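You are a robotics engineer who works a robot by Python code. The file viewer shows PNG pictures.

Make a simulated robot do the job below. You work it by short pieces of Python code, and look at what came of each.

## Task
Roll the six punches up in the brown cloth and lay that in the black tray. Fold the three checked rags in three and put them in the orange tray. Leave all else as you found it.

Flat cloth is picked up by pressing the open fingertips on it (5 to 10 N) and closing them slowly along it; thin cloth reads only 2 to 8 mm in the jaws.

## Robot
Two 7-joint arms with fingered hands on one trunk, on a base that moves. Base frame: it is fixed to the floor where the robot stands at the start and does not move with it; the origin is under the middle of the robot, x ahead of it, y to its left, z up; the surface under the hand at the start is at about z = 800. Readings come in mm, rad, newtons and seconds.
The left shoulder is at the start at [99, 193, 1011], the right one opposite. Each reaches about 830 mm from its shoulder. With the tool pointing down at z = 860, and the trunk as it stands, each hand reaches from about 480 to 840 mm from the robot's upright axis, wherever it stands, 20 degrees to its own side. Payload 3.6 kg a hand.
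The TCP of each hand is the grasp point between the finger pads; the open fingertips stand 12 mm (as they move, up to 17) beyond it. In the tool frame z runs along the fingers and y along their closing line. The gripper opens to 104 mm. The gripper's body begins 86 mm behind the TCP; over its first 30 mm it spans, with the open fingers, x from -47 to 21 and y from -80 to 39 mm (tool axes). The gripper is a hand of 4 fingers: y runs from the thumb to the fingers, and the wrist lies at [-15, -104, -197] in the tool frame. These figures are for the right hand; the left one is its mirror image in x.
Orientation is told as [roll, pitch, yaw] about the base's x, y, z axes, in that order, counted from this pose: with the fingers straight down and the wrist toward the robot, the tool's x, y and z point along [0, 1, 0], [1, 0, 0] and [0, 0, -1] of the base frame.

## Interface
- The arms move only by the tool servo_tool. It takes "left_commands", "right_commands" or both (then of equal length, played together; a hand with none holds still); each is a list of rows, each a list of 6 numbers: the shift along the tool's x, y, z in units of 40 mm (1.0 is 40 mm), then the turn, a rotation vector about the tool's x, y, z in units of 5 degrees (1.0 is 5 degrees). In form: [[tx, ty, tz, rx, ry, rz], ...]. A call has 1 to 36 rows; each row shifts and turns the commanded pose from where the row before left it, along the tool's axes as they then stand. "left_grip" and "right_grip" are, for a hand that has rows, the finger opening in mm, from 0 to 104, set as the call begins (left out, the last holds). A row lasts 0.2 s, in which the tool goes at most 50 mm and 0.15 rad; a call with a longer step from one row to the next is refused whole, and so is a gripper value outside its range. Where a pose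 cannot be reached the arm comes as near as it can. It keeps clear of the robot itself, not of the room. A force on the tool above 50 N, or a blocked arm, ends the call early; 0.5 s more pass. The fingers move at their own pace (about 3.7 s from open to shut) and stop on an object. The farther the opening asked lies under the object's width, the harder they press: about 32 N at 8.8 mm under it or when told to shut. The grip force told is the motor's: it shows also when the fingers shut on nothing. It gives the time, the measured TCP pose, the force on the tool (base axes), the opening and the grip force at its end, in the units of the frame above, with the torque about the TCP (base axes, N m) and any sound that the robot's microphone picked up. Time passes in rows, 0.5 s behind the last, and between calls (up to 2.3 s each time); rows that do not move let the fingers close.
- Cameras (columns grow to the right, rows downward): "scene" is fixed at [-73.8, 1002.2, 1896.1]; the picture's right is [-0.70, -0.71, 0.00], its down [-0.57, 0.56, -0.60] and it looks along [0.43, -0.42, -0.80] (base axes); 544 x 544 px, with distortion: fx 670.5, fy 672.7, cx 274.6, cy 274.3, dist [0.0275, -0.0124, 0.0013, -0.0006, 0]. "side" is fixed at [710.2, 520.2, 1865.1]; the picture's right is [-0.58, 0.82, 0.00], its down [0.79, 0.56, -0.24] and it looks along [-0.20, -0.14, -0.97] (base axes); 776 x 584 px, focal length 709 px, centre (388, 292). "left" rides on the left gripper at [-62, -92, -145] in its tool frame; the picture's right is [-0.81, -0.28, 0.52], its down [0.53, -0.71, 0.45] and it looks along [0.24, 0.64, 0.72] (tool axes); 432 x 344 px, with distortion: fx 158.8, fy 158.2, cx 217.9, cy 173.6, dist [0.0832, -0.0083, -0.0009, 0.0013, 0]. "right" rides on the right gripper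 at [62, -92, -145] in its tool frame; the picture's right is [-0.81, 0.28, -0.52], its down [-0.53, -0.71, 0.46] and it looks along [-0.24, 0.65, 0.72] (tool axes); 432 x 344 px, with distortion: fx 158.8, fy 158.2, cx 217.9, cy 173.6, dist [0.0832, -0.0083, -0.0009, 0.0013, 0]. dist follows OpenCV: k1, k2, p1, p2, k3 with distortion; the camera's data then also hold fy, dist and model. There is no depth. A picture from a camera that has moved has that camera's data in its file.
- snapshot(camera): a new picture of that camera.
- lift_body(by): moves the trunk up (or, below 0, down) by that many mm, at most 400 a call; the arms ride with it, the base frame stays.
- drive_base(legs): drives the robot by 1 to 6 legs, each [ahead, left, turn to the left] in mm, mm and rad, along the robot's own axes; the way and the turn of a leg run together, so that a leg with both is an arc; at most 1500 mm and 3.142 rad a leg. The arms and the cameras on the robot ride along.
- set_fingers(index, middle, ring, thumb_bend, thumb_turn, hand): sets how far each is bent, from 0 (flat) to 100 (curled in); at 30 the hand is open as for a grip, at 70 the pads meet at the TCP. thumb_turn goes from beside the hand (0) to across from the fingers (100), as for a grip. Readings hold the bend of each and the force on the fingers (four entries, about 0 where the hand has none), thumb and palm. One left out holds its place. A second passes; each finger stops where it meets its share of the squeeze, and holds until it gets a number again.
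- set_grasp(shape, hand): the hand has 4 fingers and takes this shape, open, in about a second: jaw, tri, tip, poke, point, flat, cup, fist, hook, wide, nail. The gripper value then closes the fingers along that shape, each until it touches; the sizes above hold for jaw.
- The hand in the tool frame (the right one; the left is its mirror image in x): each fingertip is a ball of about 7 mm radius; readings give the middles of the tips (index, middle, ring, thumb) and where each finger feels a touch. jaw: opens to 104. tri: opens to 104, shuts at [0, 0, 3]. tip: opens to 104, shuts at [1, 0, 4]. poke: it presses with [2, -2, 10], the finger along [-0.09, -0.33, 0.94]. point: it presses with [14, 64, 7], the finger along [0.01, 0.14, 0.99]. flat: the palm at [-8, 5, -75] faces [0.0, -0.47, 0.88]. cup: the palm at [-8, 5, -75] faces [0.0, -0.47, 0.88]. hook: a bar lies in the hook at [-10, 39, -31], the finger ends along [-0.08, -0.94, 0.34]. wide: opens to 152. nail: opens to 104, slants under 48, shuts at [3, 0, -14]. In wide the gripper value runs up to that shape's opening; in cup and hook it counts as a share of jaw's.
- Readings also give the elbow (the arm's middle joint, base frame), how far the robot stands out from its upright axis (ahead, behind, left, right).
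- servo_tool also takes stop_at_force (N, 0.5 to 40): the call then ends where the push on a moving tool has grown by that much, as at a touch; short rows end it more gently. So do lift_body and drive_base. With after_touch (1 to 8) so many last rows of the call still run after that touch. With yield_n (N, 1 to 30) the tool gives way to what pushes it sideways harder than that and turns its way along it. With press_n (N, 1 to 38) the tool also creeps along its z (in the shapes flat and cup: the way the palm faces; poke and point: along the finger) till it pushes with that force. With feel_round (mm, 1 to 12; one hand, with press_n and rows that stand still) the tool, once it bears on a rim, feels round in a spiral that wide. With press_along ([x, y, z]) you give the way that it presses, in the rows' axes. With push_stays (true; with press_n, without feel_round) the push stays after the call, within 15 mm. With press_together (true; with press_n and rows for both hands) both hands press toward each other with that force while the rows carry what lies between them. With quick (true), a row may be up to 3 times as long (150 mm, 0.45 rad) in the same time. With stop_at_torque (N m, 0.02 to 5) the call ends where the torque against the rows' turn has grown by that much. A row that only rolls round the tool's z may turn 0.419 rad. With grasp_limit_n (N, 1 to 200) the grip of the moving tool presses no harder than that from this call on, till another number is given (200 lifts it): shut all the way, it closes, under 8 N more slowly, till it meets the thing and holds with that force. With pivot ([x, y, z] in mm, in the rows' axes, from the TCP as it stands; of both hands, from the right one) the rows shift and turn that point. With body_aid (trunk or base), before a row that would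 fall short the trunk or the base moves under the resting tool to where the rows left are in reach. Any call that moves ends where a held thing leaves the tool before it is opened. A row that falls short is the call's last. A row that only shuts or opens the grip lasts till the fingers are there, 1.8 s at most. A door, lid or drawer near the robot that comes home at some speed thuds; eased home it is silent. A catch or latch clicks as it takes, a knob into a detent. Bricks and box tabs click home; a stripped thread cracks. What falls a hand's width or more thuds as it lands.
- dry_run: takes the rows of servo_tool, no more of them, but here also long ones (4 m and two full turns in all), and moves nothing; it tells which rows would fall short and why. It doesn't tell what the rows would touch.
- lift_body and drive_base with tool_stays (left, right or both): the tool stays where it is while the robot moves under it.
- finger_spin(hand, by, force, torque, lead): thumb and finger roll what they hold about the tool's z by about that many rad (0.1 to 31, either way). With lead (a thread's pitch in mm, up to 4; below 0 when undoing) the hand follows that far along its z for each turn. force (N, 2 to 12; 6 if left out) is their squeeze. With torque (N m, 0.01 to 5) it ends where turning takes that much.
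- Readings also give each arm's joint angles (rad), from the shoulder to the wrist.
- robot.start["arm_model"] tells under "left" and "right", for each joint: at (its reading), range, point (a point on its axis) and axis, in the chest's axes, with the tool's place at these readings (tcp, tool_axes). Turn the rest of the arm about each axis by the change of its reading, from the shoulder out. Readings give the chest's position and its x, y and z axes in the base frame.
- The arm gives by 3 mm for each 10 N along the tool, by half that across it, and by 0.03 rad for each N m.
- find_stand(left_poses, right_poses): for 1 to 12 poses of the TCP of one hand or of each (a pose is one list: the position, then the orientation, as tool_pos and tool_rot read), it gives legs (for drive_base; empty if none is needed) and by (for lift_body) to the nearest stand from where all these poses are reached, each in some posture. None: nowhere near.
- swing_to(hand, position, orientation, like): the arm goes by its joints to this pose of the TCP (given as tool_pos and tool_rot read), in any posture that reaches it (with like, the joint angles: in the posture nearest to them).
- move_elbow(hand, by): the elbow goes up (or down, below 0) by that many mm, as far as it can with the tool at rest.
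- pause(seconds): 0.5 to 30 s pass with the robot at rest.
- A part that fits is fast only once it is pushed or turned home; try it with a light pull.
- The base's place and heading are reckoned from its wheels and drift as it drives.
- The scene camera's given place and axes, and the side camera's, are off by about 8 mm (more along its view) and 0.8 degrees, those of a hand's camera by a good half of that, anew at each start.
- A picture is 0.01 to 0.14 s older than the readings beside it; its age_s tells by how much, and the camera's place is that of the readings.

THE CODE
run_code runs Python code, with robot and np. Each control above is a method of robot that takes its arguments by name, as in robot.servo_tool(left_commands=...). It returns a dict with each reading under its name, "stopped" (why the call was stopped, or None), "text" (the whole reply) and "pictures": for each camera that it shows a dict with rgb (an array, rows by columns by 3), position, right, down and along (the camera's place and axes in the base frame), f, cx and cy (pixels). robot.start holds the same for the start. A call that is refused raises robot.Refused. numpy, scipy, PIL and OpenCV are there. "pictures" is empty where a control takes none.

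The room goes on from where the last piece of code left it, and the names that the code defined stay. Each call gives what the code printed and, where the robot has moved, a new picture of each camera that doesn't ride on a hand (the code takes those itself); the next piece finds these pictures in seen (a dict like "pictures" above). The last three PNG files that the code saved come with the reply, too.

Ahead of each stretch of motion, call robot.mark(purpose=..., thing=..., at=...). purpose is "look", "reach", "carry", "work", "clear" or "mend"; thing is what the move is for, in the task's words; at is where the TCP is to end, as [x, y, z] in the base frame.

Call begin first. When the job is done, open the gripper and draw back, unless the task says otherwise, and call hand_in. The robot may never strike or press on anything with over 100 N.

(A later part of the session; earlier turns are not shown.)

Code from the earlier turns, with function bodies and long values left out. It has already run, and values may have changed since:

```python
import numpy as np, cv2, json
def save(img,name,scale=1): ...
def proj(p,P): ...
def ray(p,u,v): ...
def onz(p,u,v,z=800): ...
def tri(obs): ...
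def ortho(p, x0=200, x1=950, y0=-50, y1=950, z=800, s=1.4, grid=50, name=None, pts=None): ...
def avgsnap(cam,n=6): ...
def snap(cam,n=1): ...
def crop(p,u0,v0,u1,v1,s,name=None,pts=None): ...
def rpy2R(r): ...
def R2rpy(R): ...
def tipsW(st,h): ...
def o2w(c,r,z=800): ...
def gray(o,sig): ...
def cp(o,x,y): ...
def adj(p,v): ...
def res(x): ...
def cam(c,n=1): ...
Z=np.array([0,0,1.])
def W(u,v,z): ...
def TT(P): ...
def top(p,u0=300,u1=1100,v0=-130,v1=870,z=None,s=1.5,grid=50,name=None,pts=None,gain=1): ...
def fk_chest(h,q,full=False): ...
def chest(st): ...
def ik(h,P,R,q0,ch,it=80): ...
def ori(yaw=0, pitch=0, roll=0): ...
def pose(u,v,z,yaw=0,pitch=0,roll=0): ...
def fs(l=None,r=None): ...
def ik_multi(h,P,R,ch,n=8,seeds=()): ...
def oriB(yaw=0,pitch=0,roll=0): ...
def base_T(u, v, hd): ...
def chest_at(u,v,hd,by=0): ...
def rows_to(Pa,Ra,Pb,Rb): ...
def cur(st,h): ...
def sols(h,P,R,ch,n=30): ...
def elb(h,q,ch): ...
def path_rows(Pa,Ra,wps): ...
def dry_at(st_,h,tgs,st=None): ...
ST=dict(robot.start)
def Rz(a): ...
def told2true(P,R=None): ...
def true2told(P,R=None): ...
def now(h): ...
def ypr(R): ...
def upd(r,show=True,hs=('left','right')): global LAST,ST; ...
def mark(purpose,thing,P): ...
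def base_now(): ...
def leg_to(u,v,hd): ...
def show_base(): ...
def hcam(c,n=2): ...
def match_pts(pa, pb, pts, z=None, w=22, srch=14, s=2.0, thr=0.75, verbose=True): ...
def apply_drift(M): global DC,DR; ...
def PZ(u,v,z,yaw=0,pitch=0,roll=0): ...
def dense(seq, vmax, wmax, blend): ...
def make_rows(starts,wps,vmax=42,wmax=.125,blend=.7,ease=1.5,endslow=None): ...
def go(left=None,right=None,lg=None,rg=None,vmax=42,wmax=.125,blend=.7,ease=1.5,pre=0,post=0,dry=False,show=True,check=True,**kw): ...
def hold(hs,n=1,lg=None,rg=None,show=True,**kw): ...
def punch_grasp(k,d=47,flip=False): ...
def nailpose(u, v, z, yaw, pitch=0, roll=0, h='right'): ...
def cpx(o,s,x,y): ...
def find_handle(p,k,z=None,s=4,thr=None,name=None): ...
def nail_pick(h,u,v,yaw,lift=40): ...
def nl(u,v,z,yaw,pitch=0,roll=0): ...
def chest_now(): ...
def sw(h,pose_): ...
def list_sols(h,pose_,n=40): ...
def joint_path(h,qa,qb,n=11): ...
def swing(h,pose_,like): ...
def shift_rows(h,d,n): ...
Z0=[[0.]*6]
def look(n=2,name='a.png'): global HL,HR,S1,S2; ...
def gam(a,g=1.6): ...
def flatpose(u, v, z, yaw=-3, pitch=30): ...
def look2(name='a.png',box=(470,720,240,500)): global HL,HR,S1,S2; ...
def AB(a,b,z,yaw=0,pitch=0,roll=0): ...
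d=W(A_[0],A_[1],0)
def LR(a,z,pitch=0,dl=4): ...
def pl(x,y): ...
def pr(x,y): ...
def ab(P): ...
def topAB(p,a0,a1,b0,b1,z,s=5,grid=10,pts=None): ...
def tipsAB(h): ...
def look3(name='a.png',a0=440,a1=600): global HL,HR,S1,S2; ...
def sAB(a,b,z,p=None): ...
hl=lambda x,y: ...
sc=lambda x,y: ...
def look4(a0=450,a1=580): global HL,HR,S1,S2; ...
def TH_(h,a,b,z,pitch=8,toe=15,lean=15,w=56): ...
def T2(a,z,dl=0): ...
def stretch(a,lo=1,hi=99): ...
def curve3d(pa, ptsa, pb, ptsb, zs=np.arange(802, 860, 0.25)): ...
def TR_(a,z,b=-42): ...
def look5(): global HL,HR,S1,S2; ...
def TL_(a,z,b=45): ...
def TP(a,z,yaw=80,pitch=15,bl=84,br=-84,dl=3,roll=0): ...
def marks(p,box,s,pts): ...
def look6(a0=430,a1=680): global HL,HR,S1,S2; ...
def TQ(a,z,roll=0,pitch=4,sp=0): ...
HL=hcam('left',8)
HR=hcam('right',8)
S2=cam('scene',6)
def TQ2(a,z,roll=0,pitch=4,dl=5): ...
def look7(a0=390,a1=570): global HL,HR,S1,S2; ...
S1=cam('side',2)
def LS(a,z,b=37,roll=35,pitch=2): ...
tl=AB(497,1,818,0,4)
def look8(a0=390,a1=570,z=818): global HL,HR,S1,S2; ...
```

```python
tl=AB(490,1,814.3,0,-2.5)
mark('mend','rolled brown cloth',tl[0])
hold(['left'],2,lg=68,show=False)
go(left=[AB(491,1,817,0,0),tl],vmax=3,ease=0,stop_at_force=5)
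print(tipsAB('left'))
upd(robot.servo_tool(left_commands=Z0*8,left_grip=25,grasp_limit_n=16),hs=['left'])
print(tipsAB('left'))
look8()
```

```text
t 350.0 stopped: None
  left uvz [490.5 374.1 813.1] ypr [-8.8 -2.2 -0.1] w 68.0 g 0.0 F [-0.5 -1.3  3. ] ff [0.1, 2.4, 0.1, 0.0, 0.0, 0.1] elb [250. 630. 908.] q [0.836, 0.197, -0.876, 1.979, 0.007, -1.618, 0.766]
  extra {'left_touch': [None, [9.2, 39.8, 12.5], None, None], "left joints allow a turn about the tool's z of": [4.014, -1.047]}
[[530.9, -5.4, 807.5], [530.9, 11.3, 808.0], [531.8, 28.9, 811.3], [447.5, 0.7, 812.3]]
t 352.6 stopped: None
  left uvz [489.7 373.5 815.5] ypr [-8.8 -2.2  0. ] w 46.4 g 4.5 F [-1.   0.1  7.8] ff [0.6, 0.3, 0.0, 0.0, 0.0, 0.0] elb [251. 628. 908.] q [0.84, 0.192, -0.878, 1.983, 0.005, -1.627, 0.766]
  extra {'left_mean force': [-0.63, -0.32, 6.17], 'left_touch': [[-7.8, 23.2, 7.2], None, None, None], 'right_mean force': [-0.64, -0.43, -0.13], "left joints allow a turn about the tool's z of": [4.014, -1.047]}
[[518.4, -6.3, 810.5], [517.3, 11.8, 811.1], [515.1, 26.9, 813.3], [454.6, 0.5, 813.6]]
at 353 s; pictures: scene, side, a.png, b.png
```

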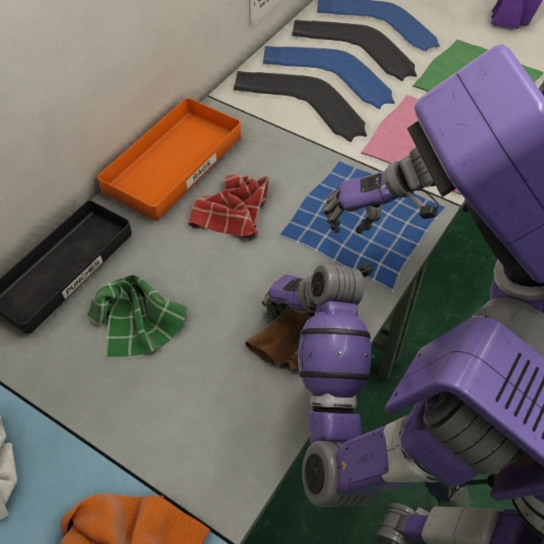

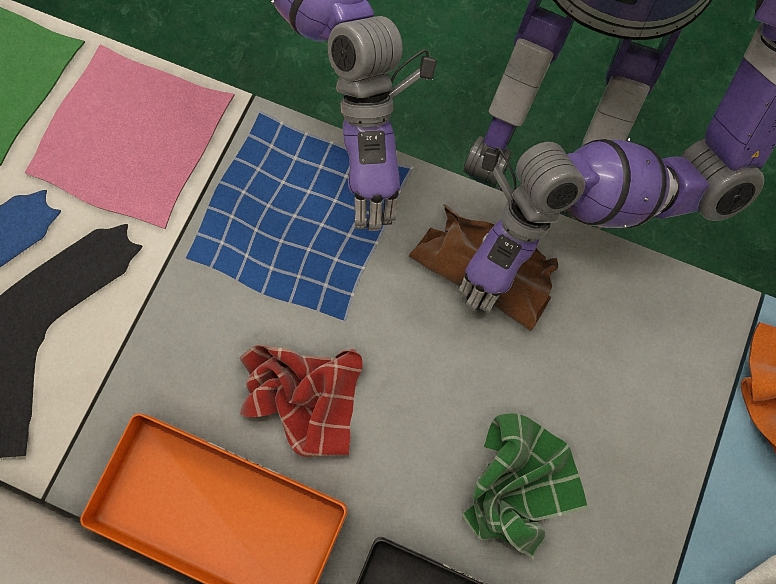

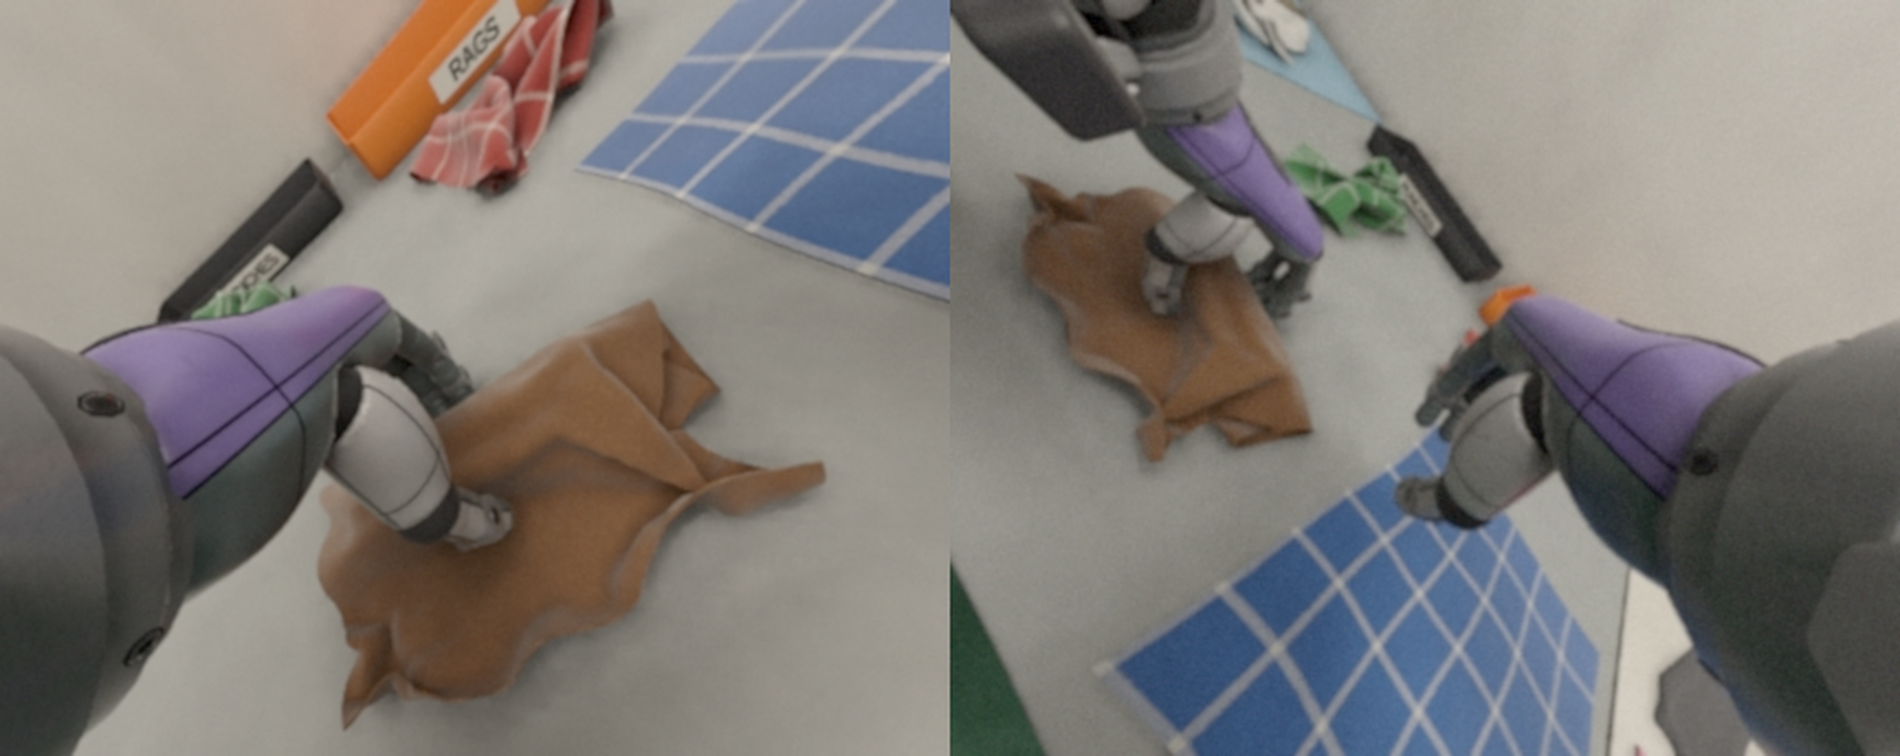

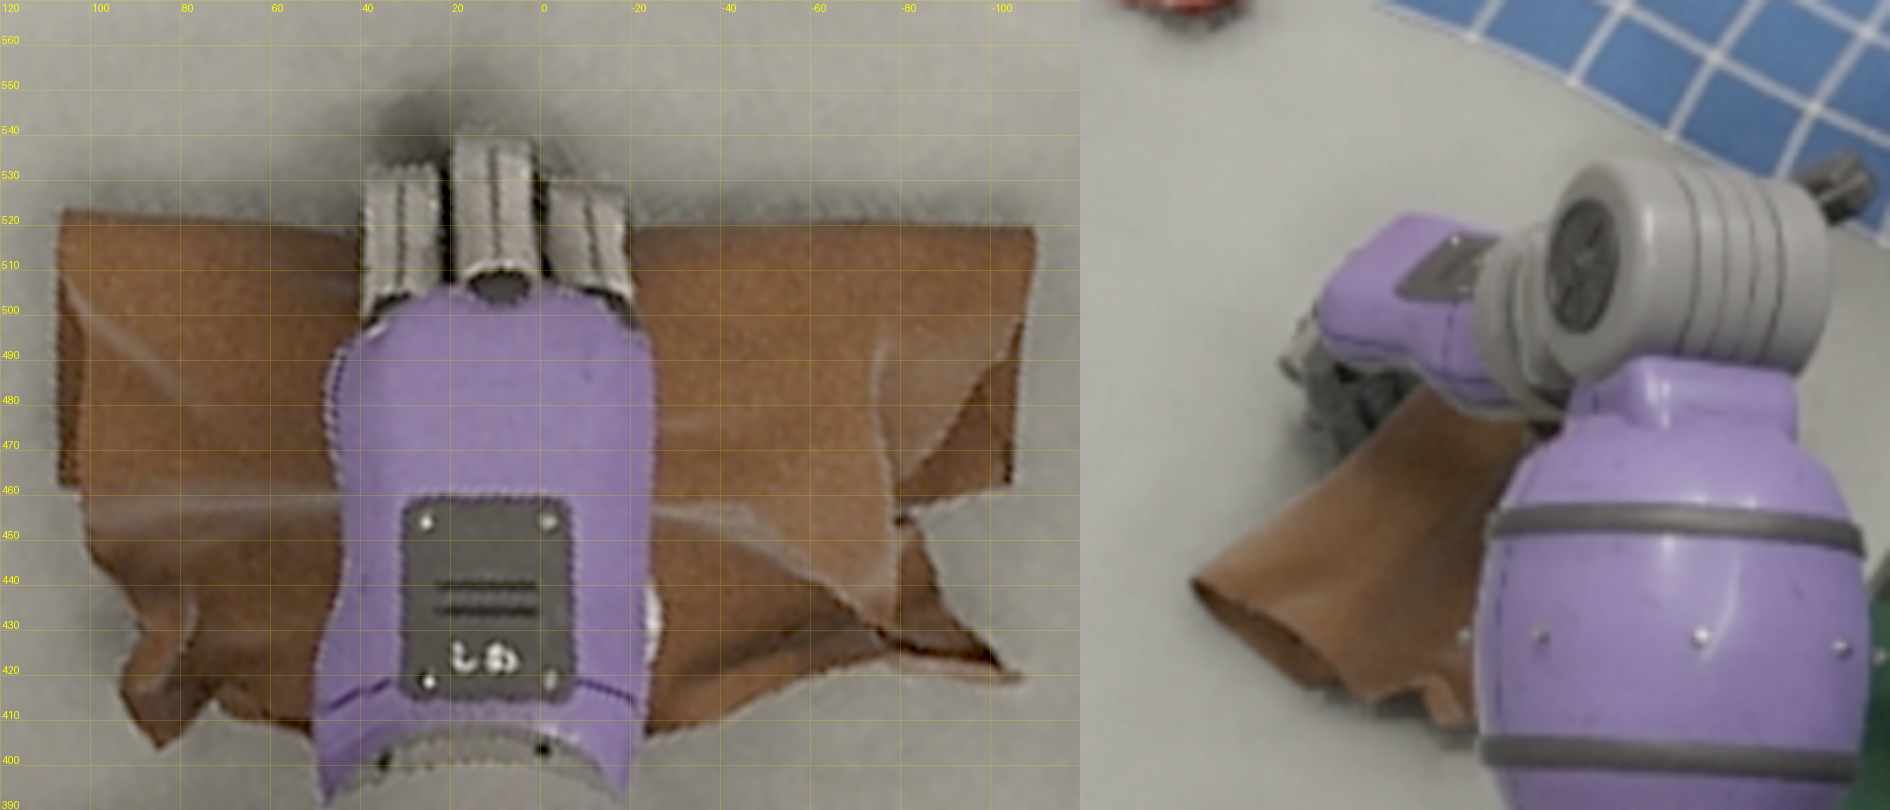

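```python
mark('work','rolled brown cloth',now('left')[0])
upd(robot.servo_tool(left_commands=Z0*8,left_grip=0,grasp_limit_n=20,press_n=9),hs=['left'])
print(tipsAB('left'),ST['left_fingertips'],ST['left_bend'])
print(LAST['text'][:1500])
look8()
```

```text
t 354.4 stopped: None
  left uvz [489.7 373.4 815.2] ypr [-8.8 -2.2  0. ] w 46.6 g 4.8 F [-1.3  0.3  8.6] ff [0.7, 0.3, 0.0, 0.1, 0.0, 0.1] elb [251. 628. 908.] q [0.84, 0.192, -0.878, 1.981, 0.005, -1.627, 0.766]
  extra {'left_mean force': [-1.2, -0.16, 8.44], 'left_touch': [[-7.5, 23.3, 5.8], None, None, None], 'right_mean force': [-0.63, -0.46, -0.13], "left joints allow a turn about the tool's z of": [4.014, -1.047]}
[[518.5, -6.4, 810.2], [517.4, 11.7, 810.8], [515.2, 26.8, 813.0], [453.1, 0.5, 813.4]] [[-6.3, 29.1, 3.9], [11.8, 27.9, 3.3], [26.9, 25.6, 1.2], [0.2, -36.4, 3.2]] [53.0, 54.0, 56.0, 51.0, 100.0]
time_s: 354.4
left_tool_pos: [403.0, 470.2, 815.2]
left_tool_rot: [0.0, 0.038, 0.049]
left_wrist_force: [-1.3, 0.0, 8.6]
left_mean force: [-1.2, -0.16, 8.44]
left_wrist_torque: [0.11, -0.07, 0.01]
left_gripper_width: 46.6
left_grasp_force: 4.8
left_shape: jaw
left_bend: [53.0, 54.0, 56.0, 51.0, 100.0]
left_finger forces: [0.7, 0.3, 0.0, 0.1, 0.0, 0.1]
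left_fingertips: [[-6.3, 29.1, 3.9], [11.8, 27.9, 3.3], [26.9, 25.6, 1.2], [0.2, -36.4, 3.2]]
left_touch: [[-7.5, 23.3, 5.8], -, -, -]
left_joint angles: [0.84, 0.192, -0.878, 1.981, 0.005, -1.627, 0.766]
left_elbow: [118.0, 672.0, 908.0]
right_tool_pos: [427.8, 298.0, 915.0]
right_tool_rot: [-0.089, -0.14, 0.724]
right_wrist_force: [-0.6, -0.5, -0.1]
right_mean force: [-0.63, -0.46, -0.13]
right_wrist_torque: [0.04, -0.08, -0.01]
right_gripper_width: 29.4
right_grasp_force: 0.0
right_shape: jaw
right_bend: [58.0, 59.0, 58.0, 58.0, 100.0]
right_finger forces: [0.0, 0.1, 0.1, 0.1, 0.0, 0.0]
right_fingertips: [[5.2, 22.3, 4.1], [-12.0, 22.2, 5.3], [-28.1, 21.8, 1.2], [-0.2, -23.0, 3.3]]
right_joint angles: [1.033, 1.316, -0.876, 2.396, 0.7, -0.906, 0.644]
right_elbow: [200.0, -45.0, 1116.0]
left joints allow a turn about the tool's z of: [4.014, -1.047]
trunk travel left (down, up): [-422.0, 114.0]
robot x, y, heading: [-32.3, 409.1, 0.2]
stands out: [500.0, 260.0, 300.0, 560.0]
chest position: [15.6, 416.4, 1198.5]
chest axes: [[0.8786, 0.1782, -0.443], [-0.1988, 0.98, -0.0001], [0.4341, 0.0881, 0.8965]]
at 354 s; pictures: scene, side, a.png, b.png
```

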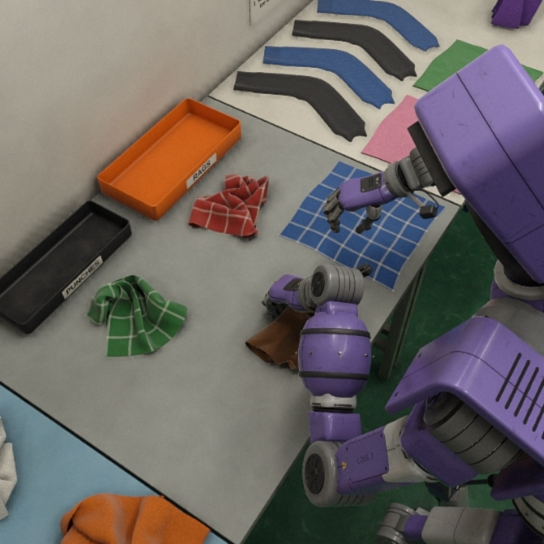

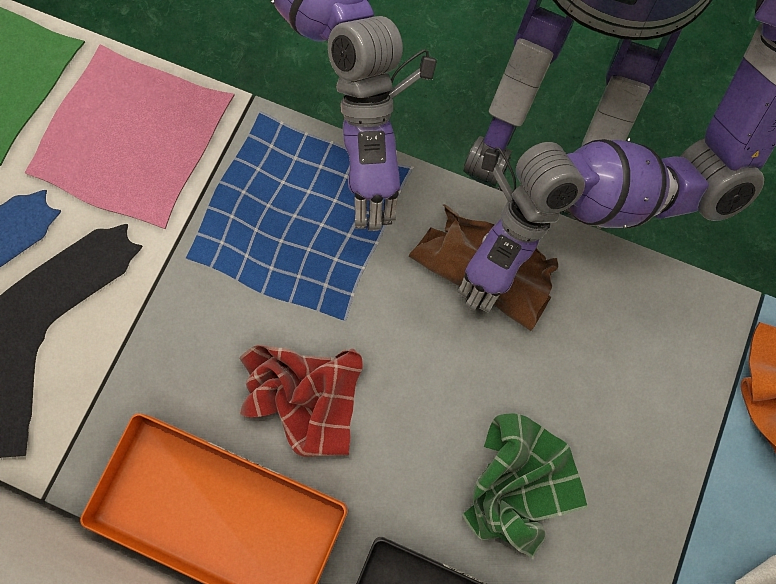

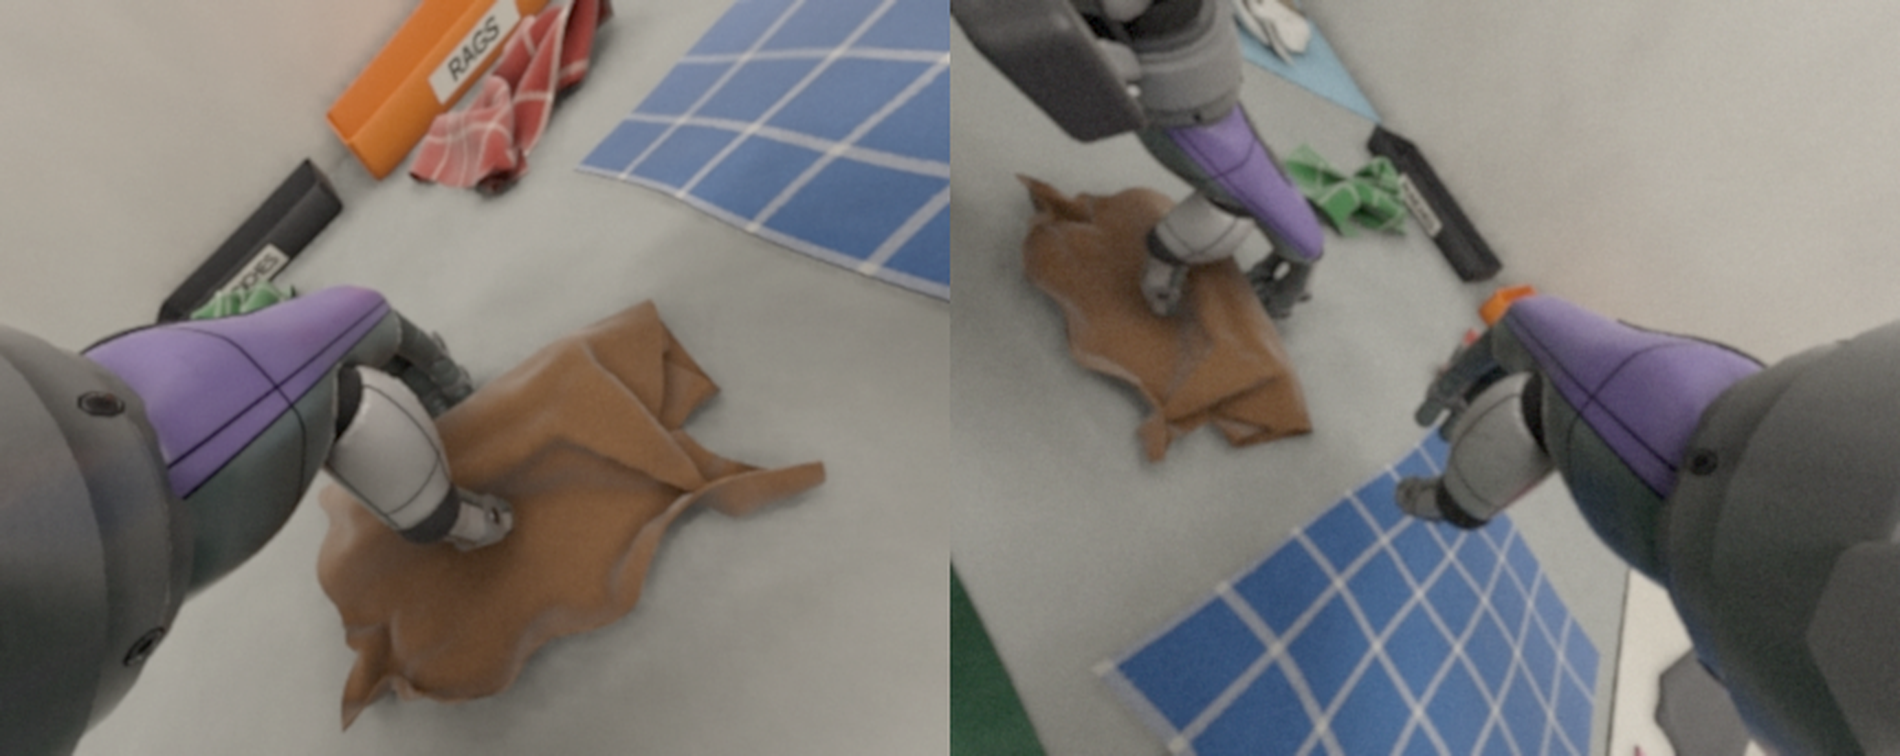

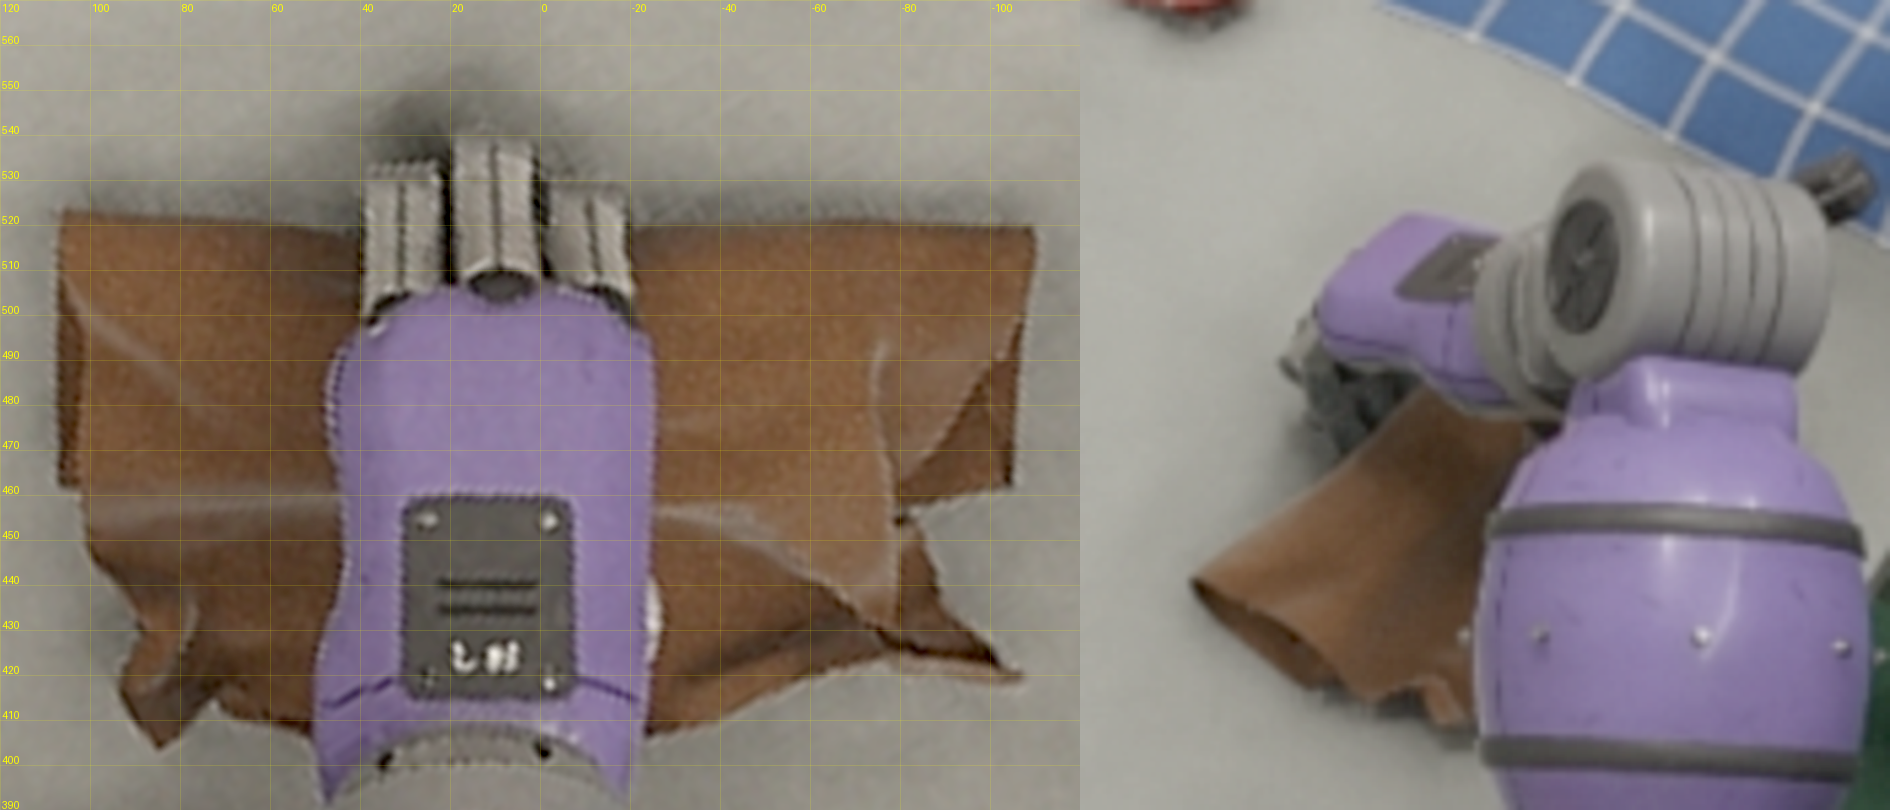

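```python
upd(robot.set_fingers(thumb_bend=61,hand='left'),hs=['left'])
print(tipsAB('left'),ST['left_fingertips'],ST['left_bend'])
look8()
```

```text
t 355.3 stopped: None
  left uvz [489.4 373.4 815.7] ypr [-8.8 -2.4 -0.1] w 49.4 g 0.2 F [-2.9  0.1 11.6] ff [0.7, 0.2, 0.0, 0.0, 0.0, 0.0] elb [251. 628. 908.] q [0.84, 0.192, -0.874, 1.981, 0.01, -1.628, 0.764]
  extra {'left_mean force': [-2.24, -0.2, 10.43], 'left_touch': [[-6.7, 23.7, 7.7], [10.1, 21.5, 6.6], None, None], 'right_mean force': [-0.62, -0.46, -0.11]}
[[518.0, -6.4, 810.6], [517.0, 11.7, 811.2], [514.8, 26.9, 813.4], [454.1, 1.1, 813.0]] [[-6.3, 29.1, 3.9], [11.8, 27.9, 3.3], [26.9, 25.6, 1.2], [0.8, -34.9, 4.2]] [53.0, 54.0, 56.0, 53.0, 100.0]
at 355 s; pictures: scene, side, a.png, b.png
```

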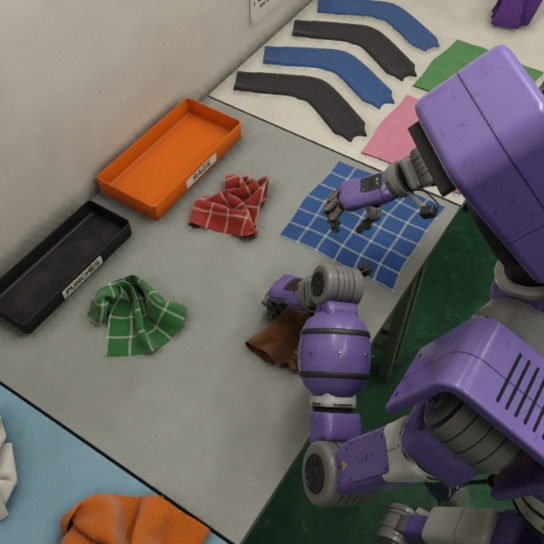

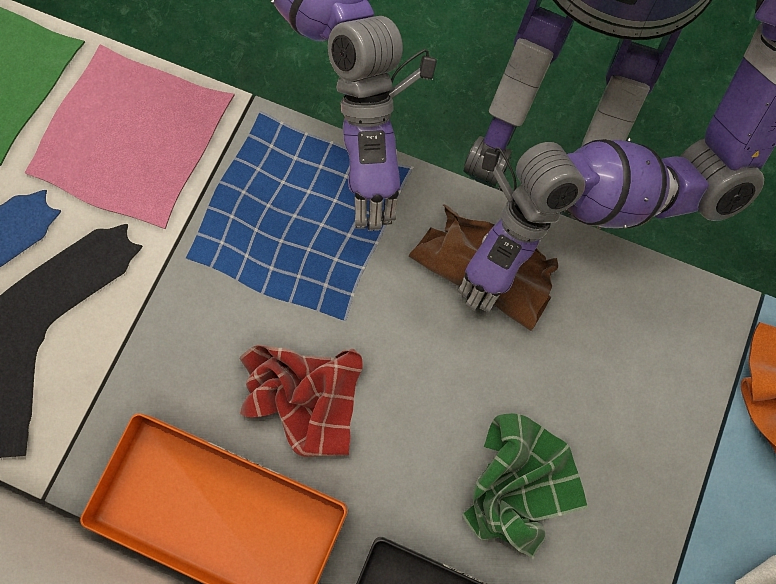

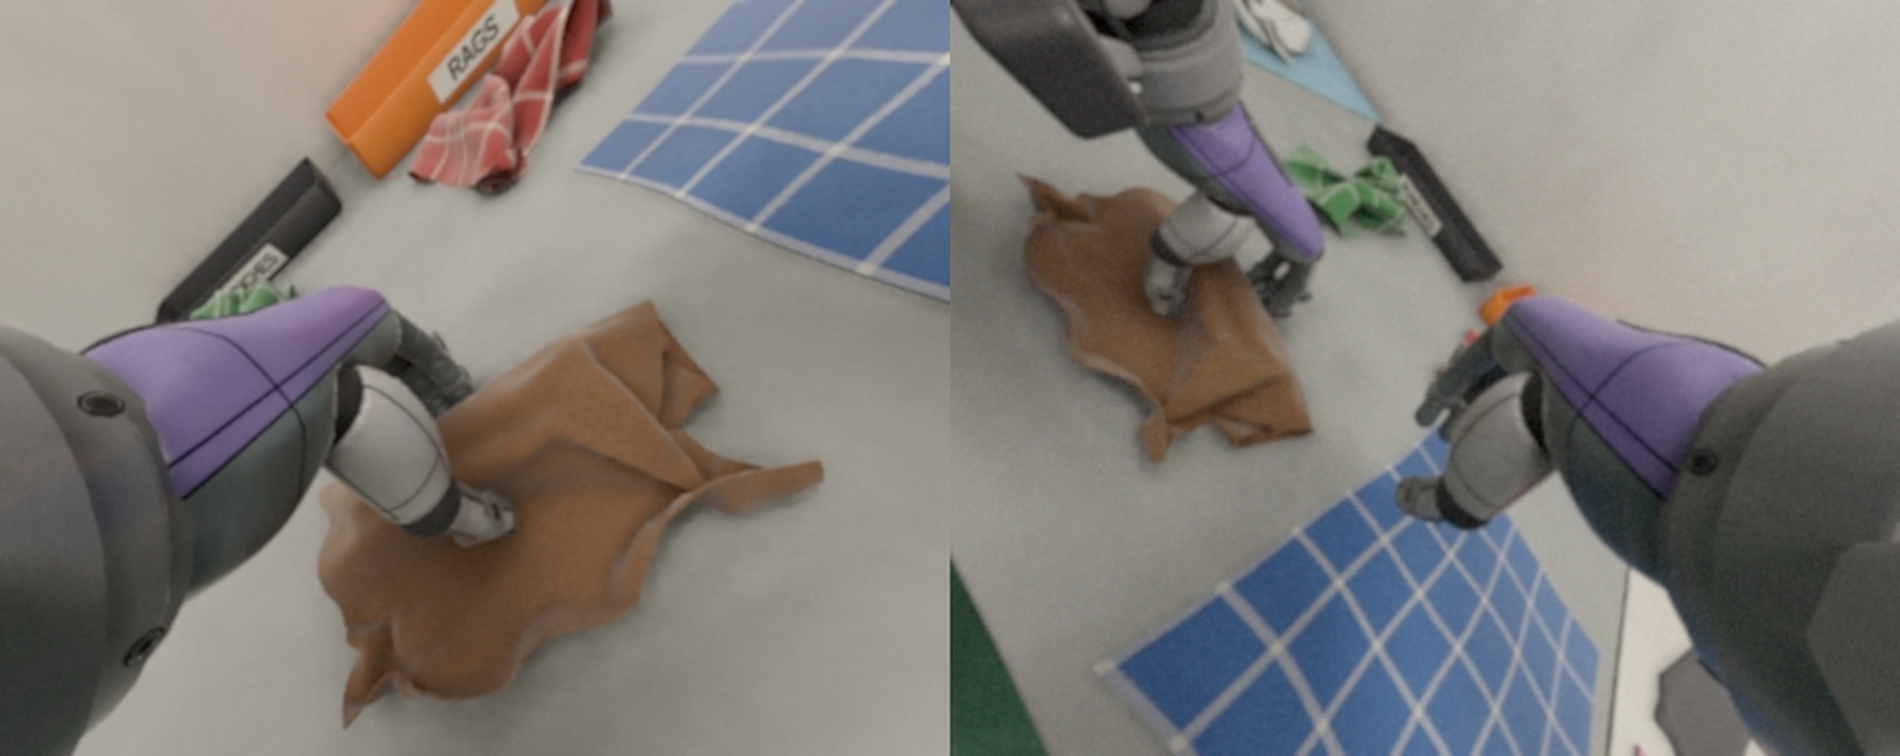

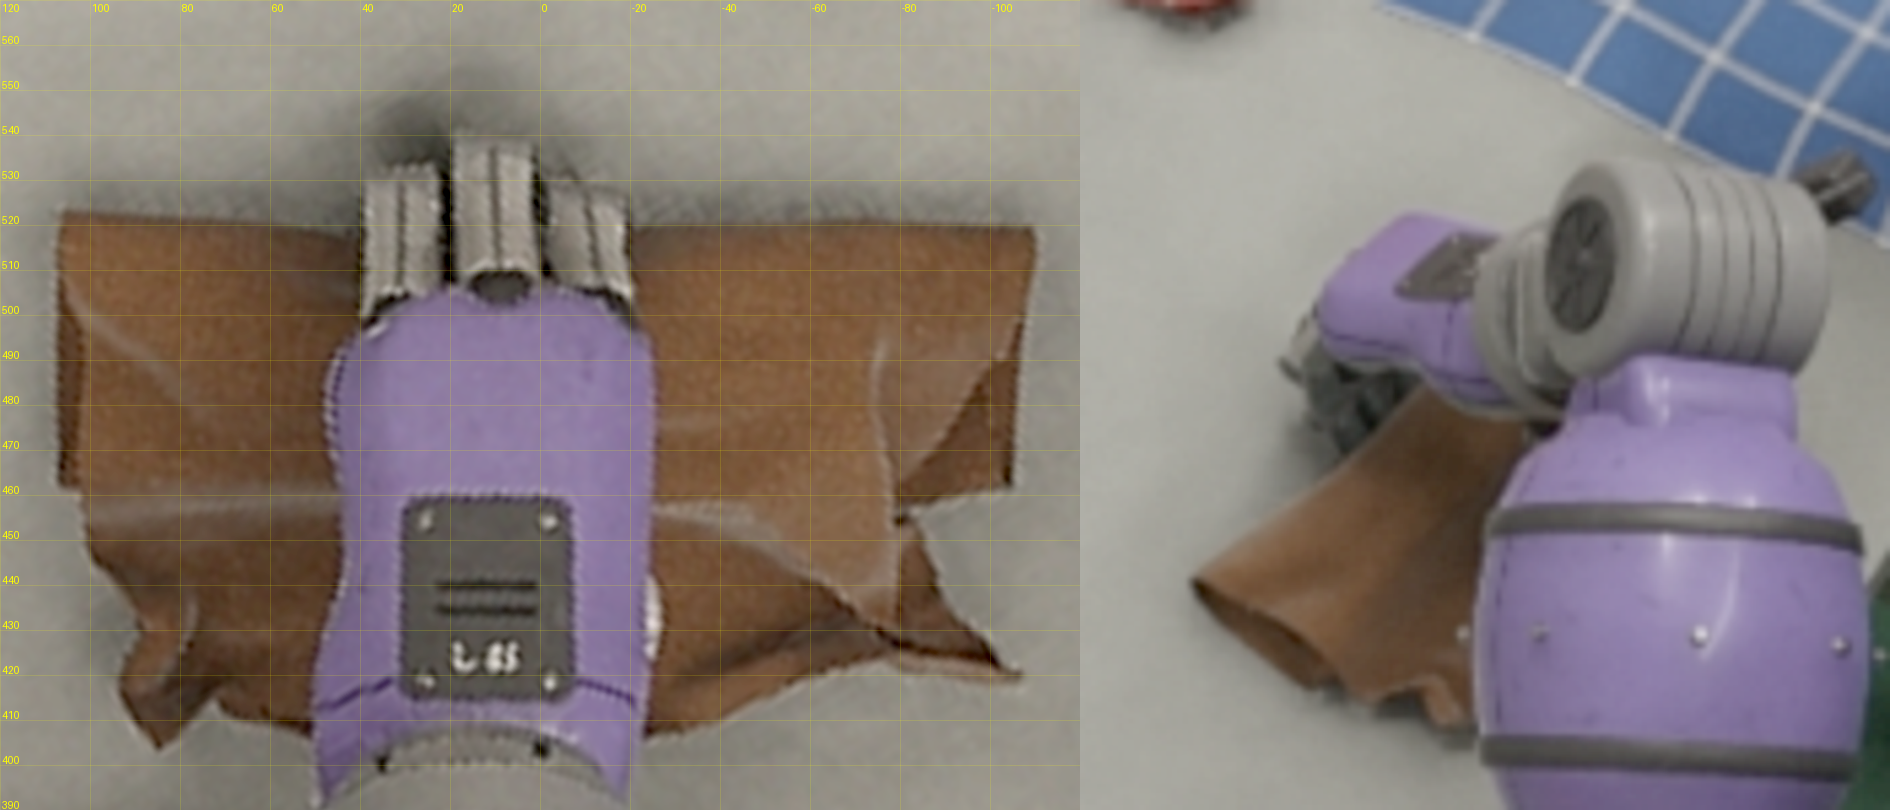

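```python
P,R=now('left')
mark('carry','rolled brown cloth',P+Z*12)
upd(robot.servo_tool(left_commands=shift_rows('left',Z*14,7)+Z0*2),hs=['left'])
print(tipsAB('left'),ST['left_fingertips'],ST['left_bend'])
look8()
```

```text
t 357.4 stopped: None
  left uvz [489.2 374.2 825. ] ypr [-8.8 -2.7 -0. ] w 35.1 g 0.0 F [-0.9 -0.5  1. ] ff [0.0, 0.0, 0.0, 0.0, 0.1, 0.0] elb [255. 627. 910.] q [0.852, 0.185, -0.866, 2.002, 0.019, -1.663, 0.756]
  extra {'left_mean force': [-1.12, -0.73, 1.1], 'right_mean force': [-0.62, -0.48, -0.07], "left joints allow a turn about the tool's z of": [4.014, -1.047]}
[[516.3, -5.1, 819.2], [515.6, 11.8, 819.9], [511.2, 28.6, 822.2], [465.7, 0.6, 823.4]] [[-5.8, 27.7, 4.5], [11.1, 26.8, 3.8], [27.9, 22.3, 1.8], [-0.3, -23.1, 2.7]] [55.0, 56.0, 58.0, 59.0, 100.0]
at 357 s; pictures: scene, side, a.png, b.png
```

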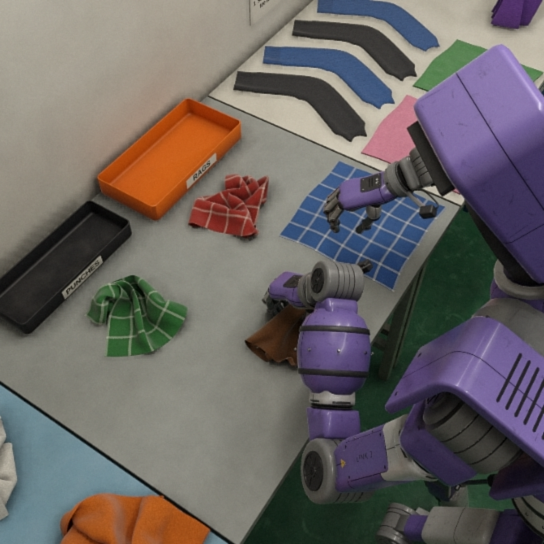

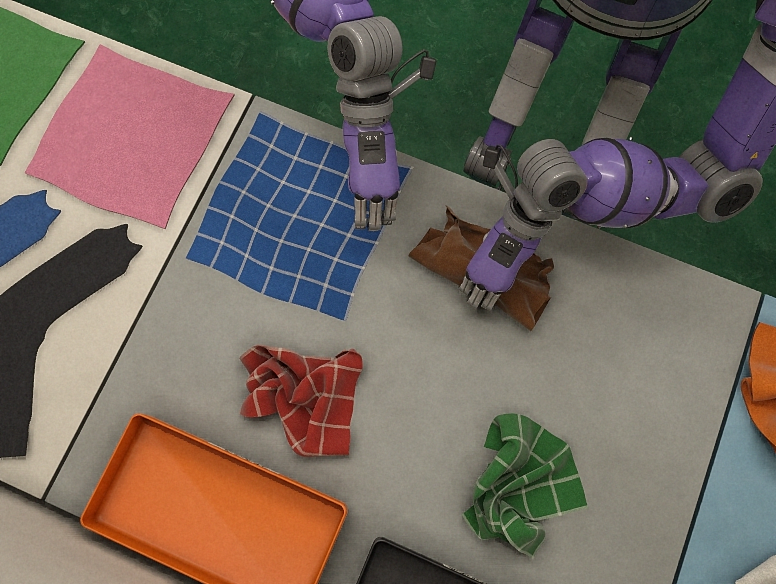

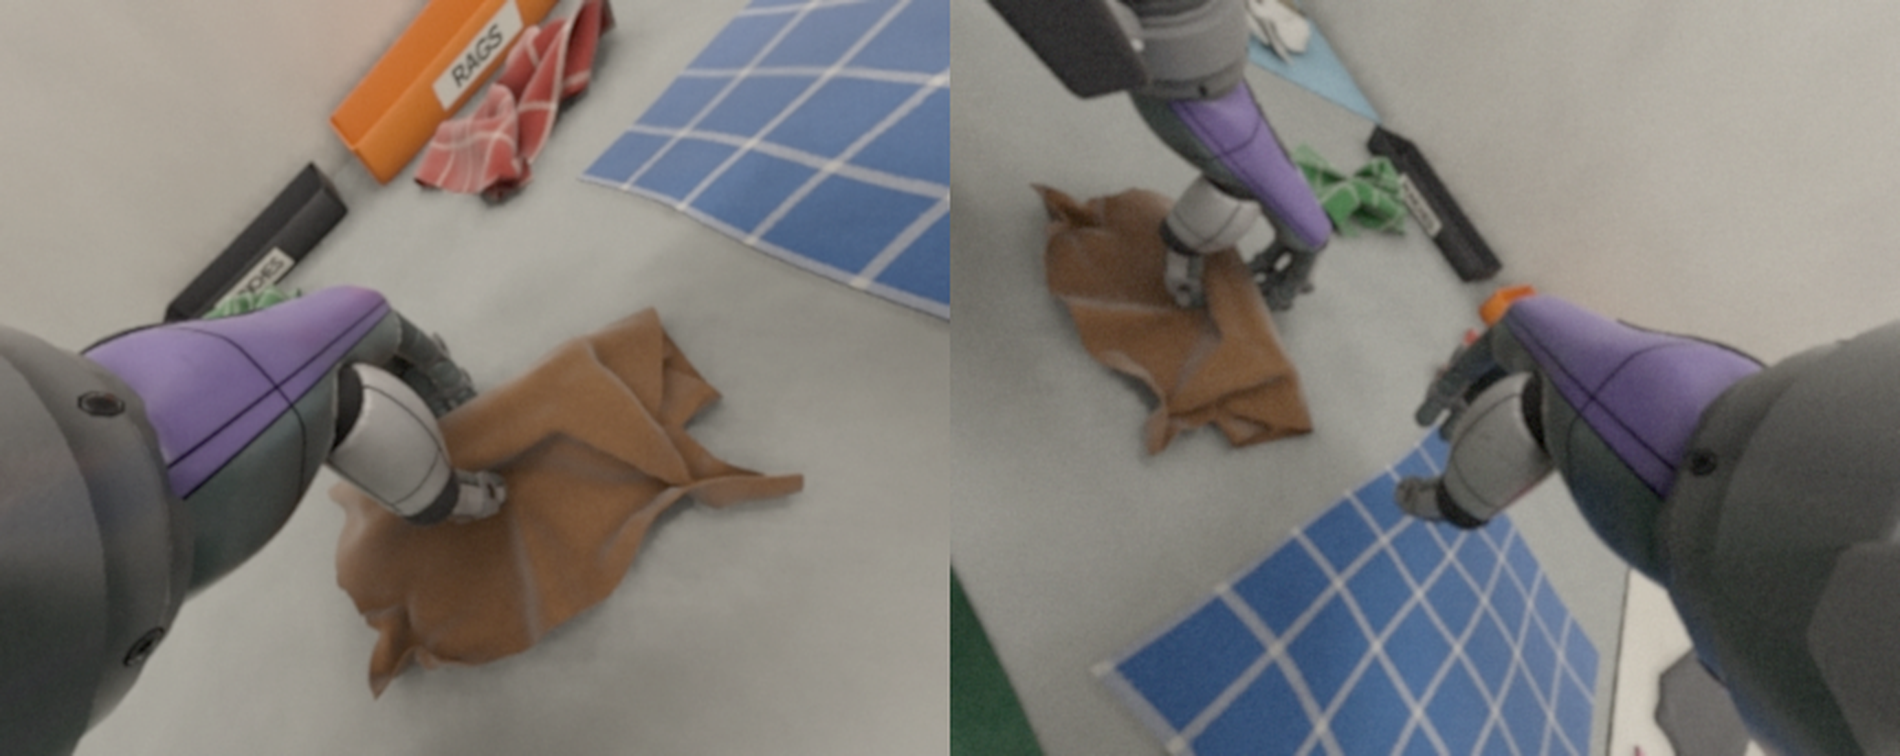

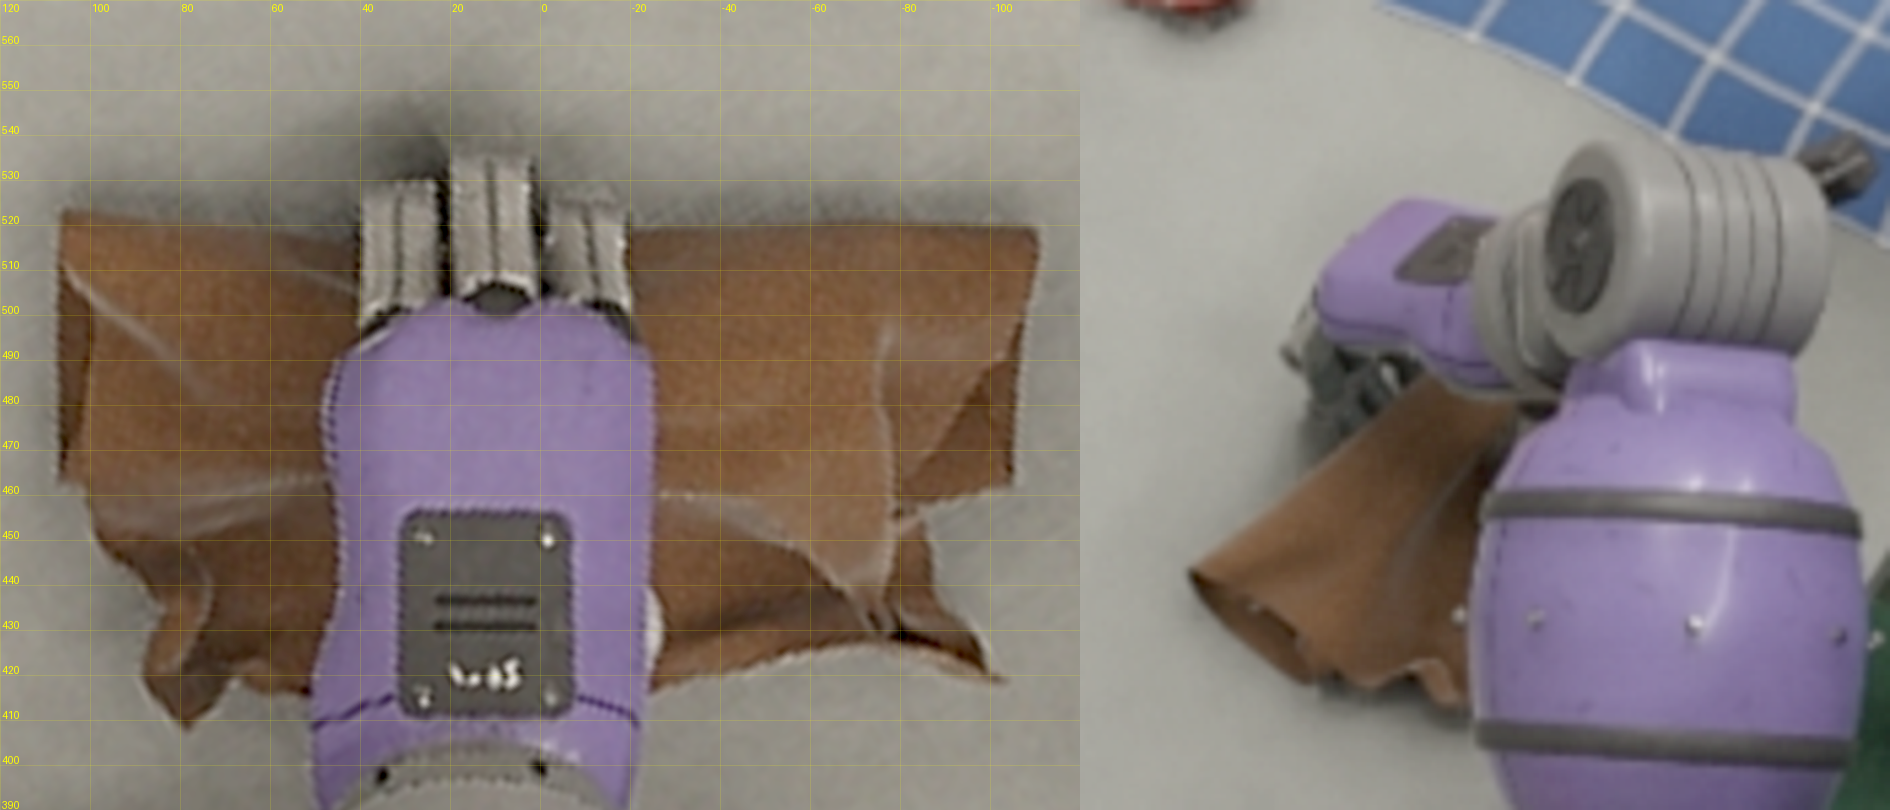

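```python
tl=AB(490,1,823.3,0,1.5)
mark('mend','rolled brown cloth',tl[0])
go(left=[tl],vmax=3,ease=0,show=False)
upd(robot.set_fingers(index=68,middle=68,ring=68,thumb_bend=68,hand='left'),hs=['left'])
print(tipsAB('left'),ST['left_fingertips'],ST['left_bend'])
look8()
```

```text
t 359.2 stopped: None
  left uvz [492.8 373.7 828.9] ypr [-8.5  1.7 -0.1] w 25.8 g 0.6 F [ 2.3 -1.1  9.9] ff [0.4, 0.1, 0.1, 0.0, 0.1, 0.0] elb [248. 632. 907.] q [0.829, 0.204, -0.887, 2.032, -0.049, -1.614, 0.778]
  extra {'left_mean force': [-0.19, -0.51, 8.7], 'right_mean force': [-0.57, -0.49, 0.0]}
[[511.8, -5.8, 823.5], [509.7, 11.5, 821.9], [506.4, 28.5, 828.9], [469.8, -0.4, 823.8]] [[-6.6, 19.1, 6.0], [10.7, 17.0, 7.5], [27.7, 13.9, 0.4], [-1.2, -22.9, 4.4]] [58.0, 60.0, 65.0, 67.0, 100.0]
at 359 s; pictures: scene, side, a.png, b.png
```

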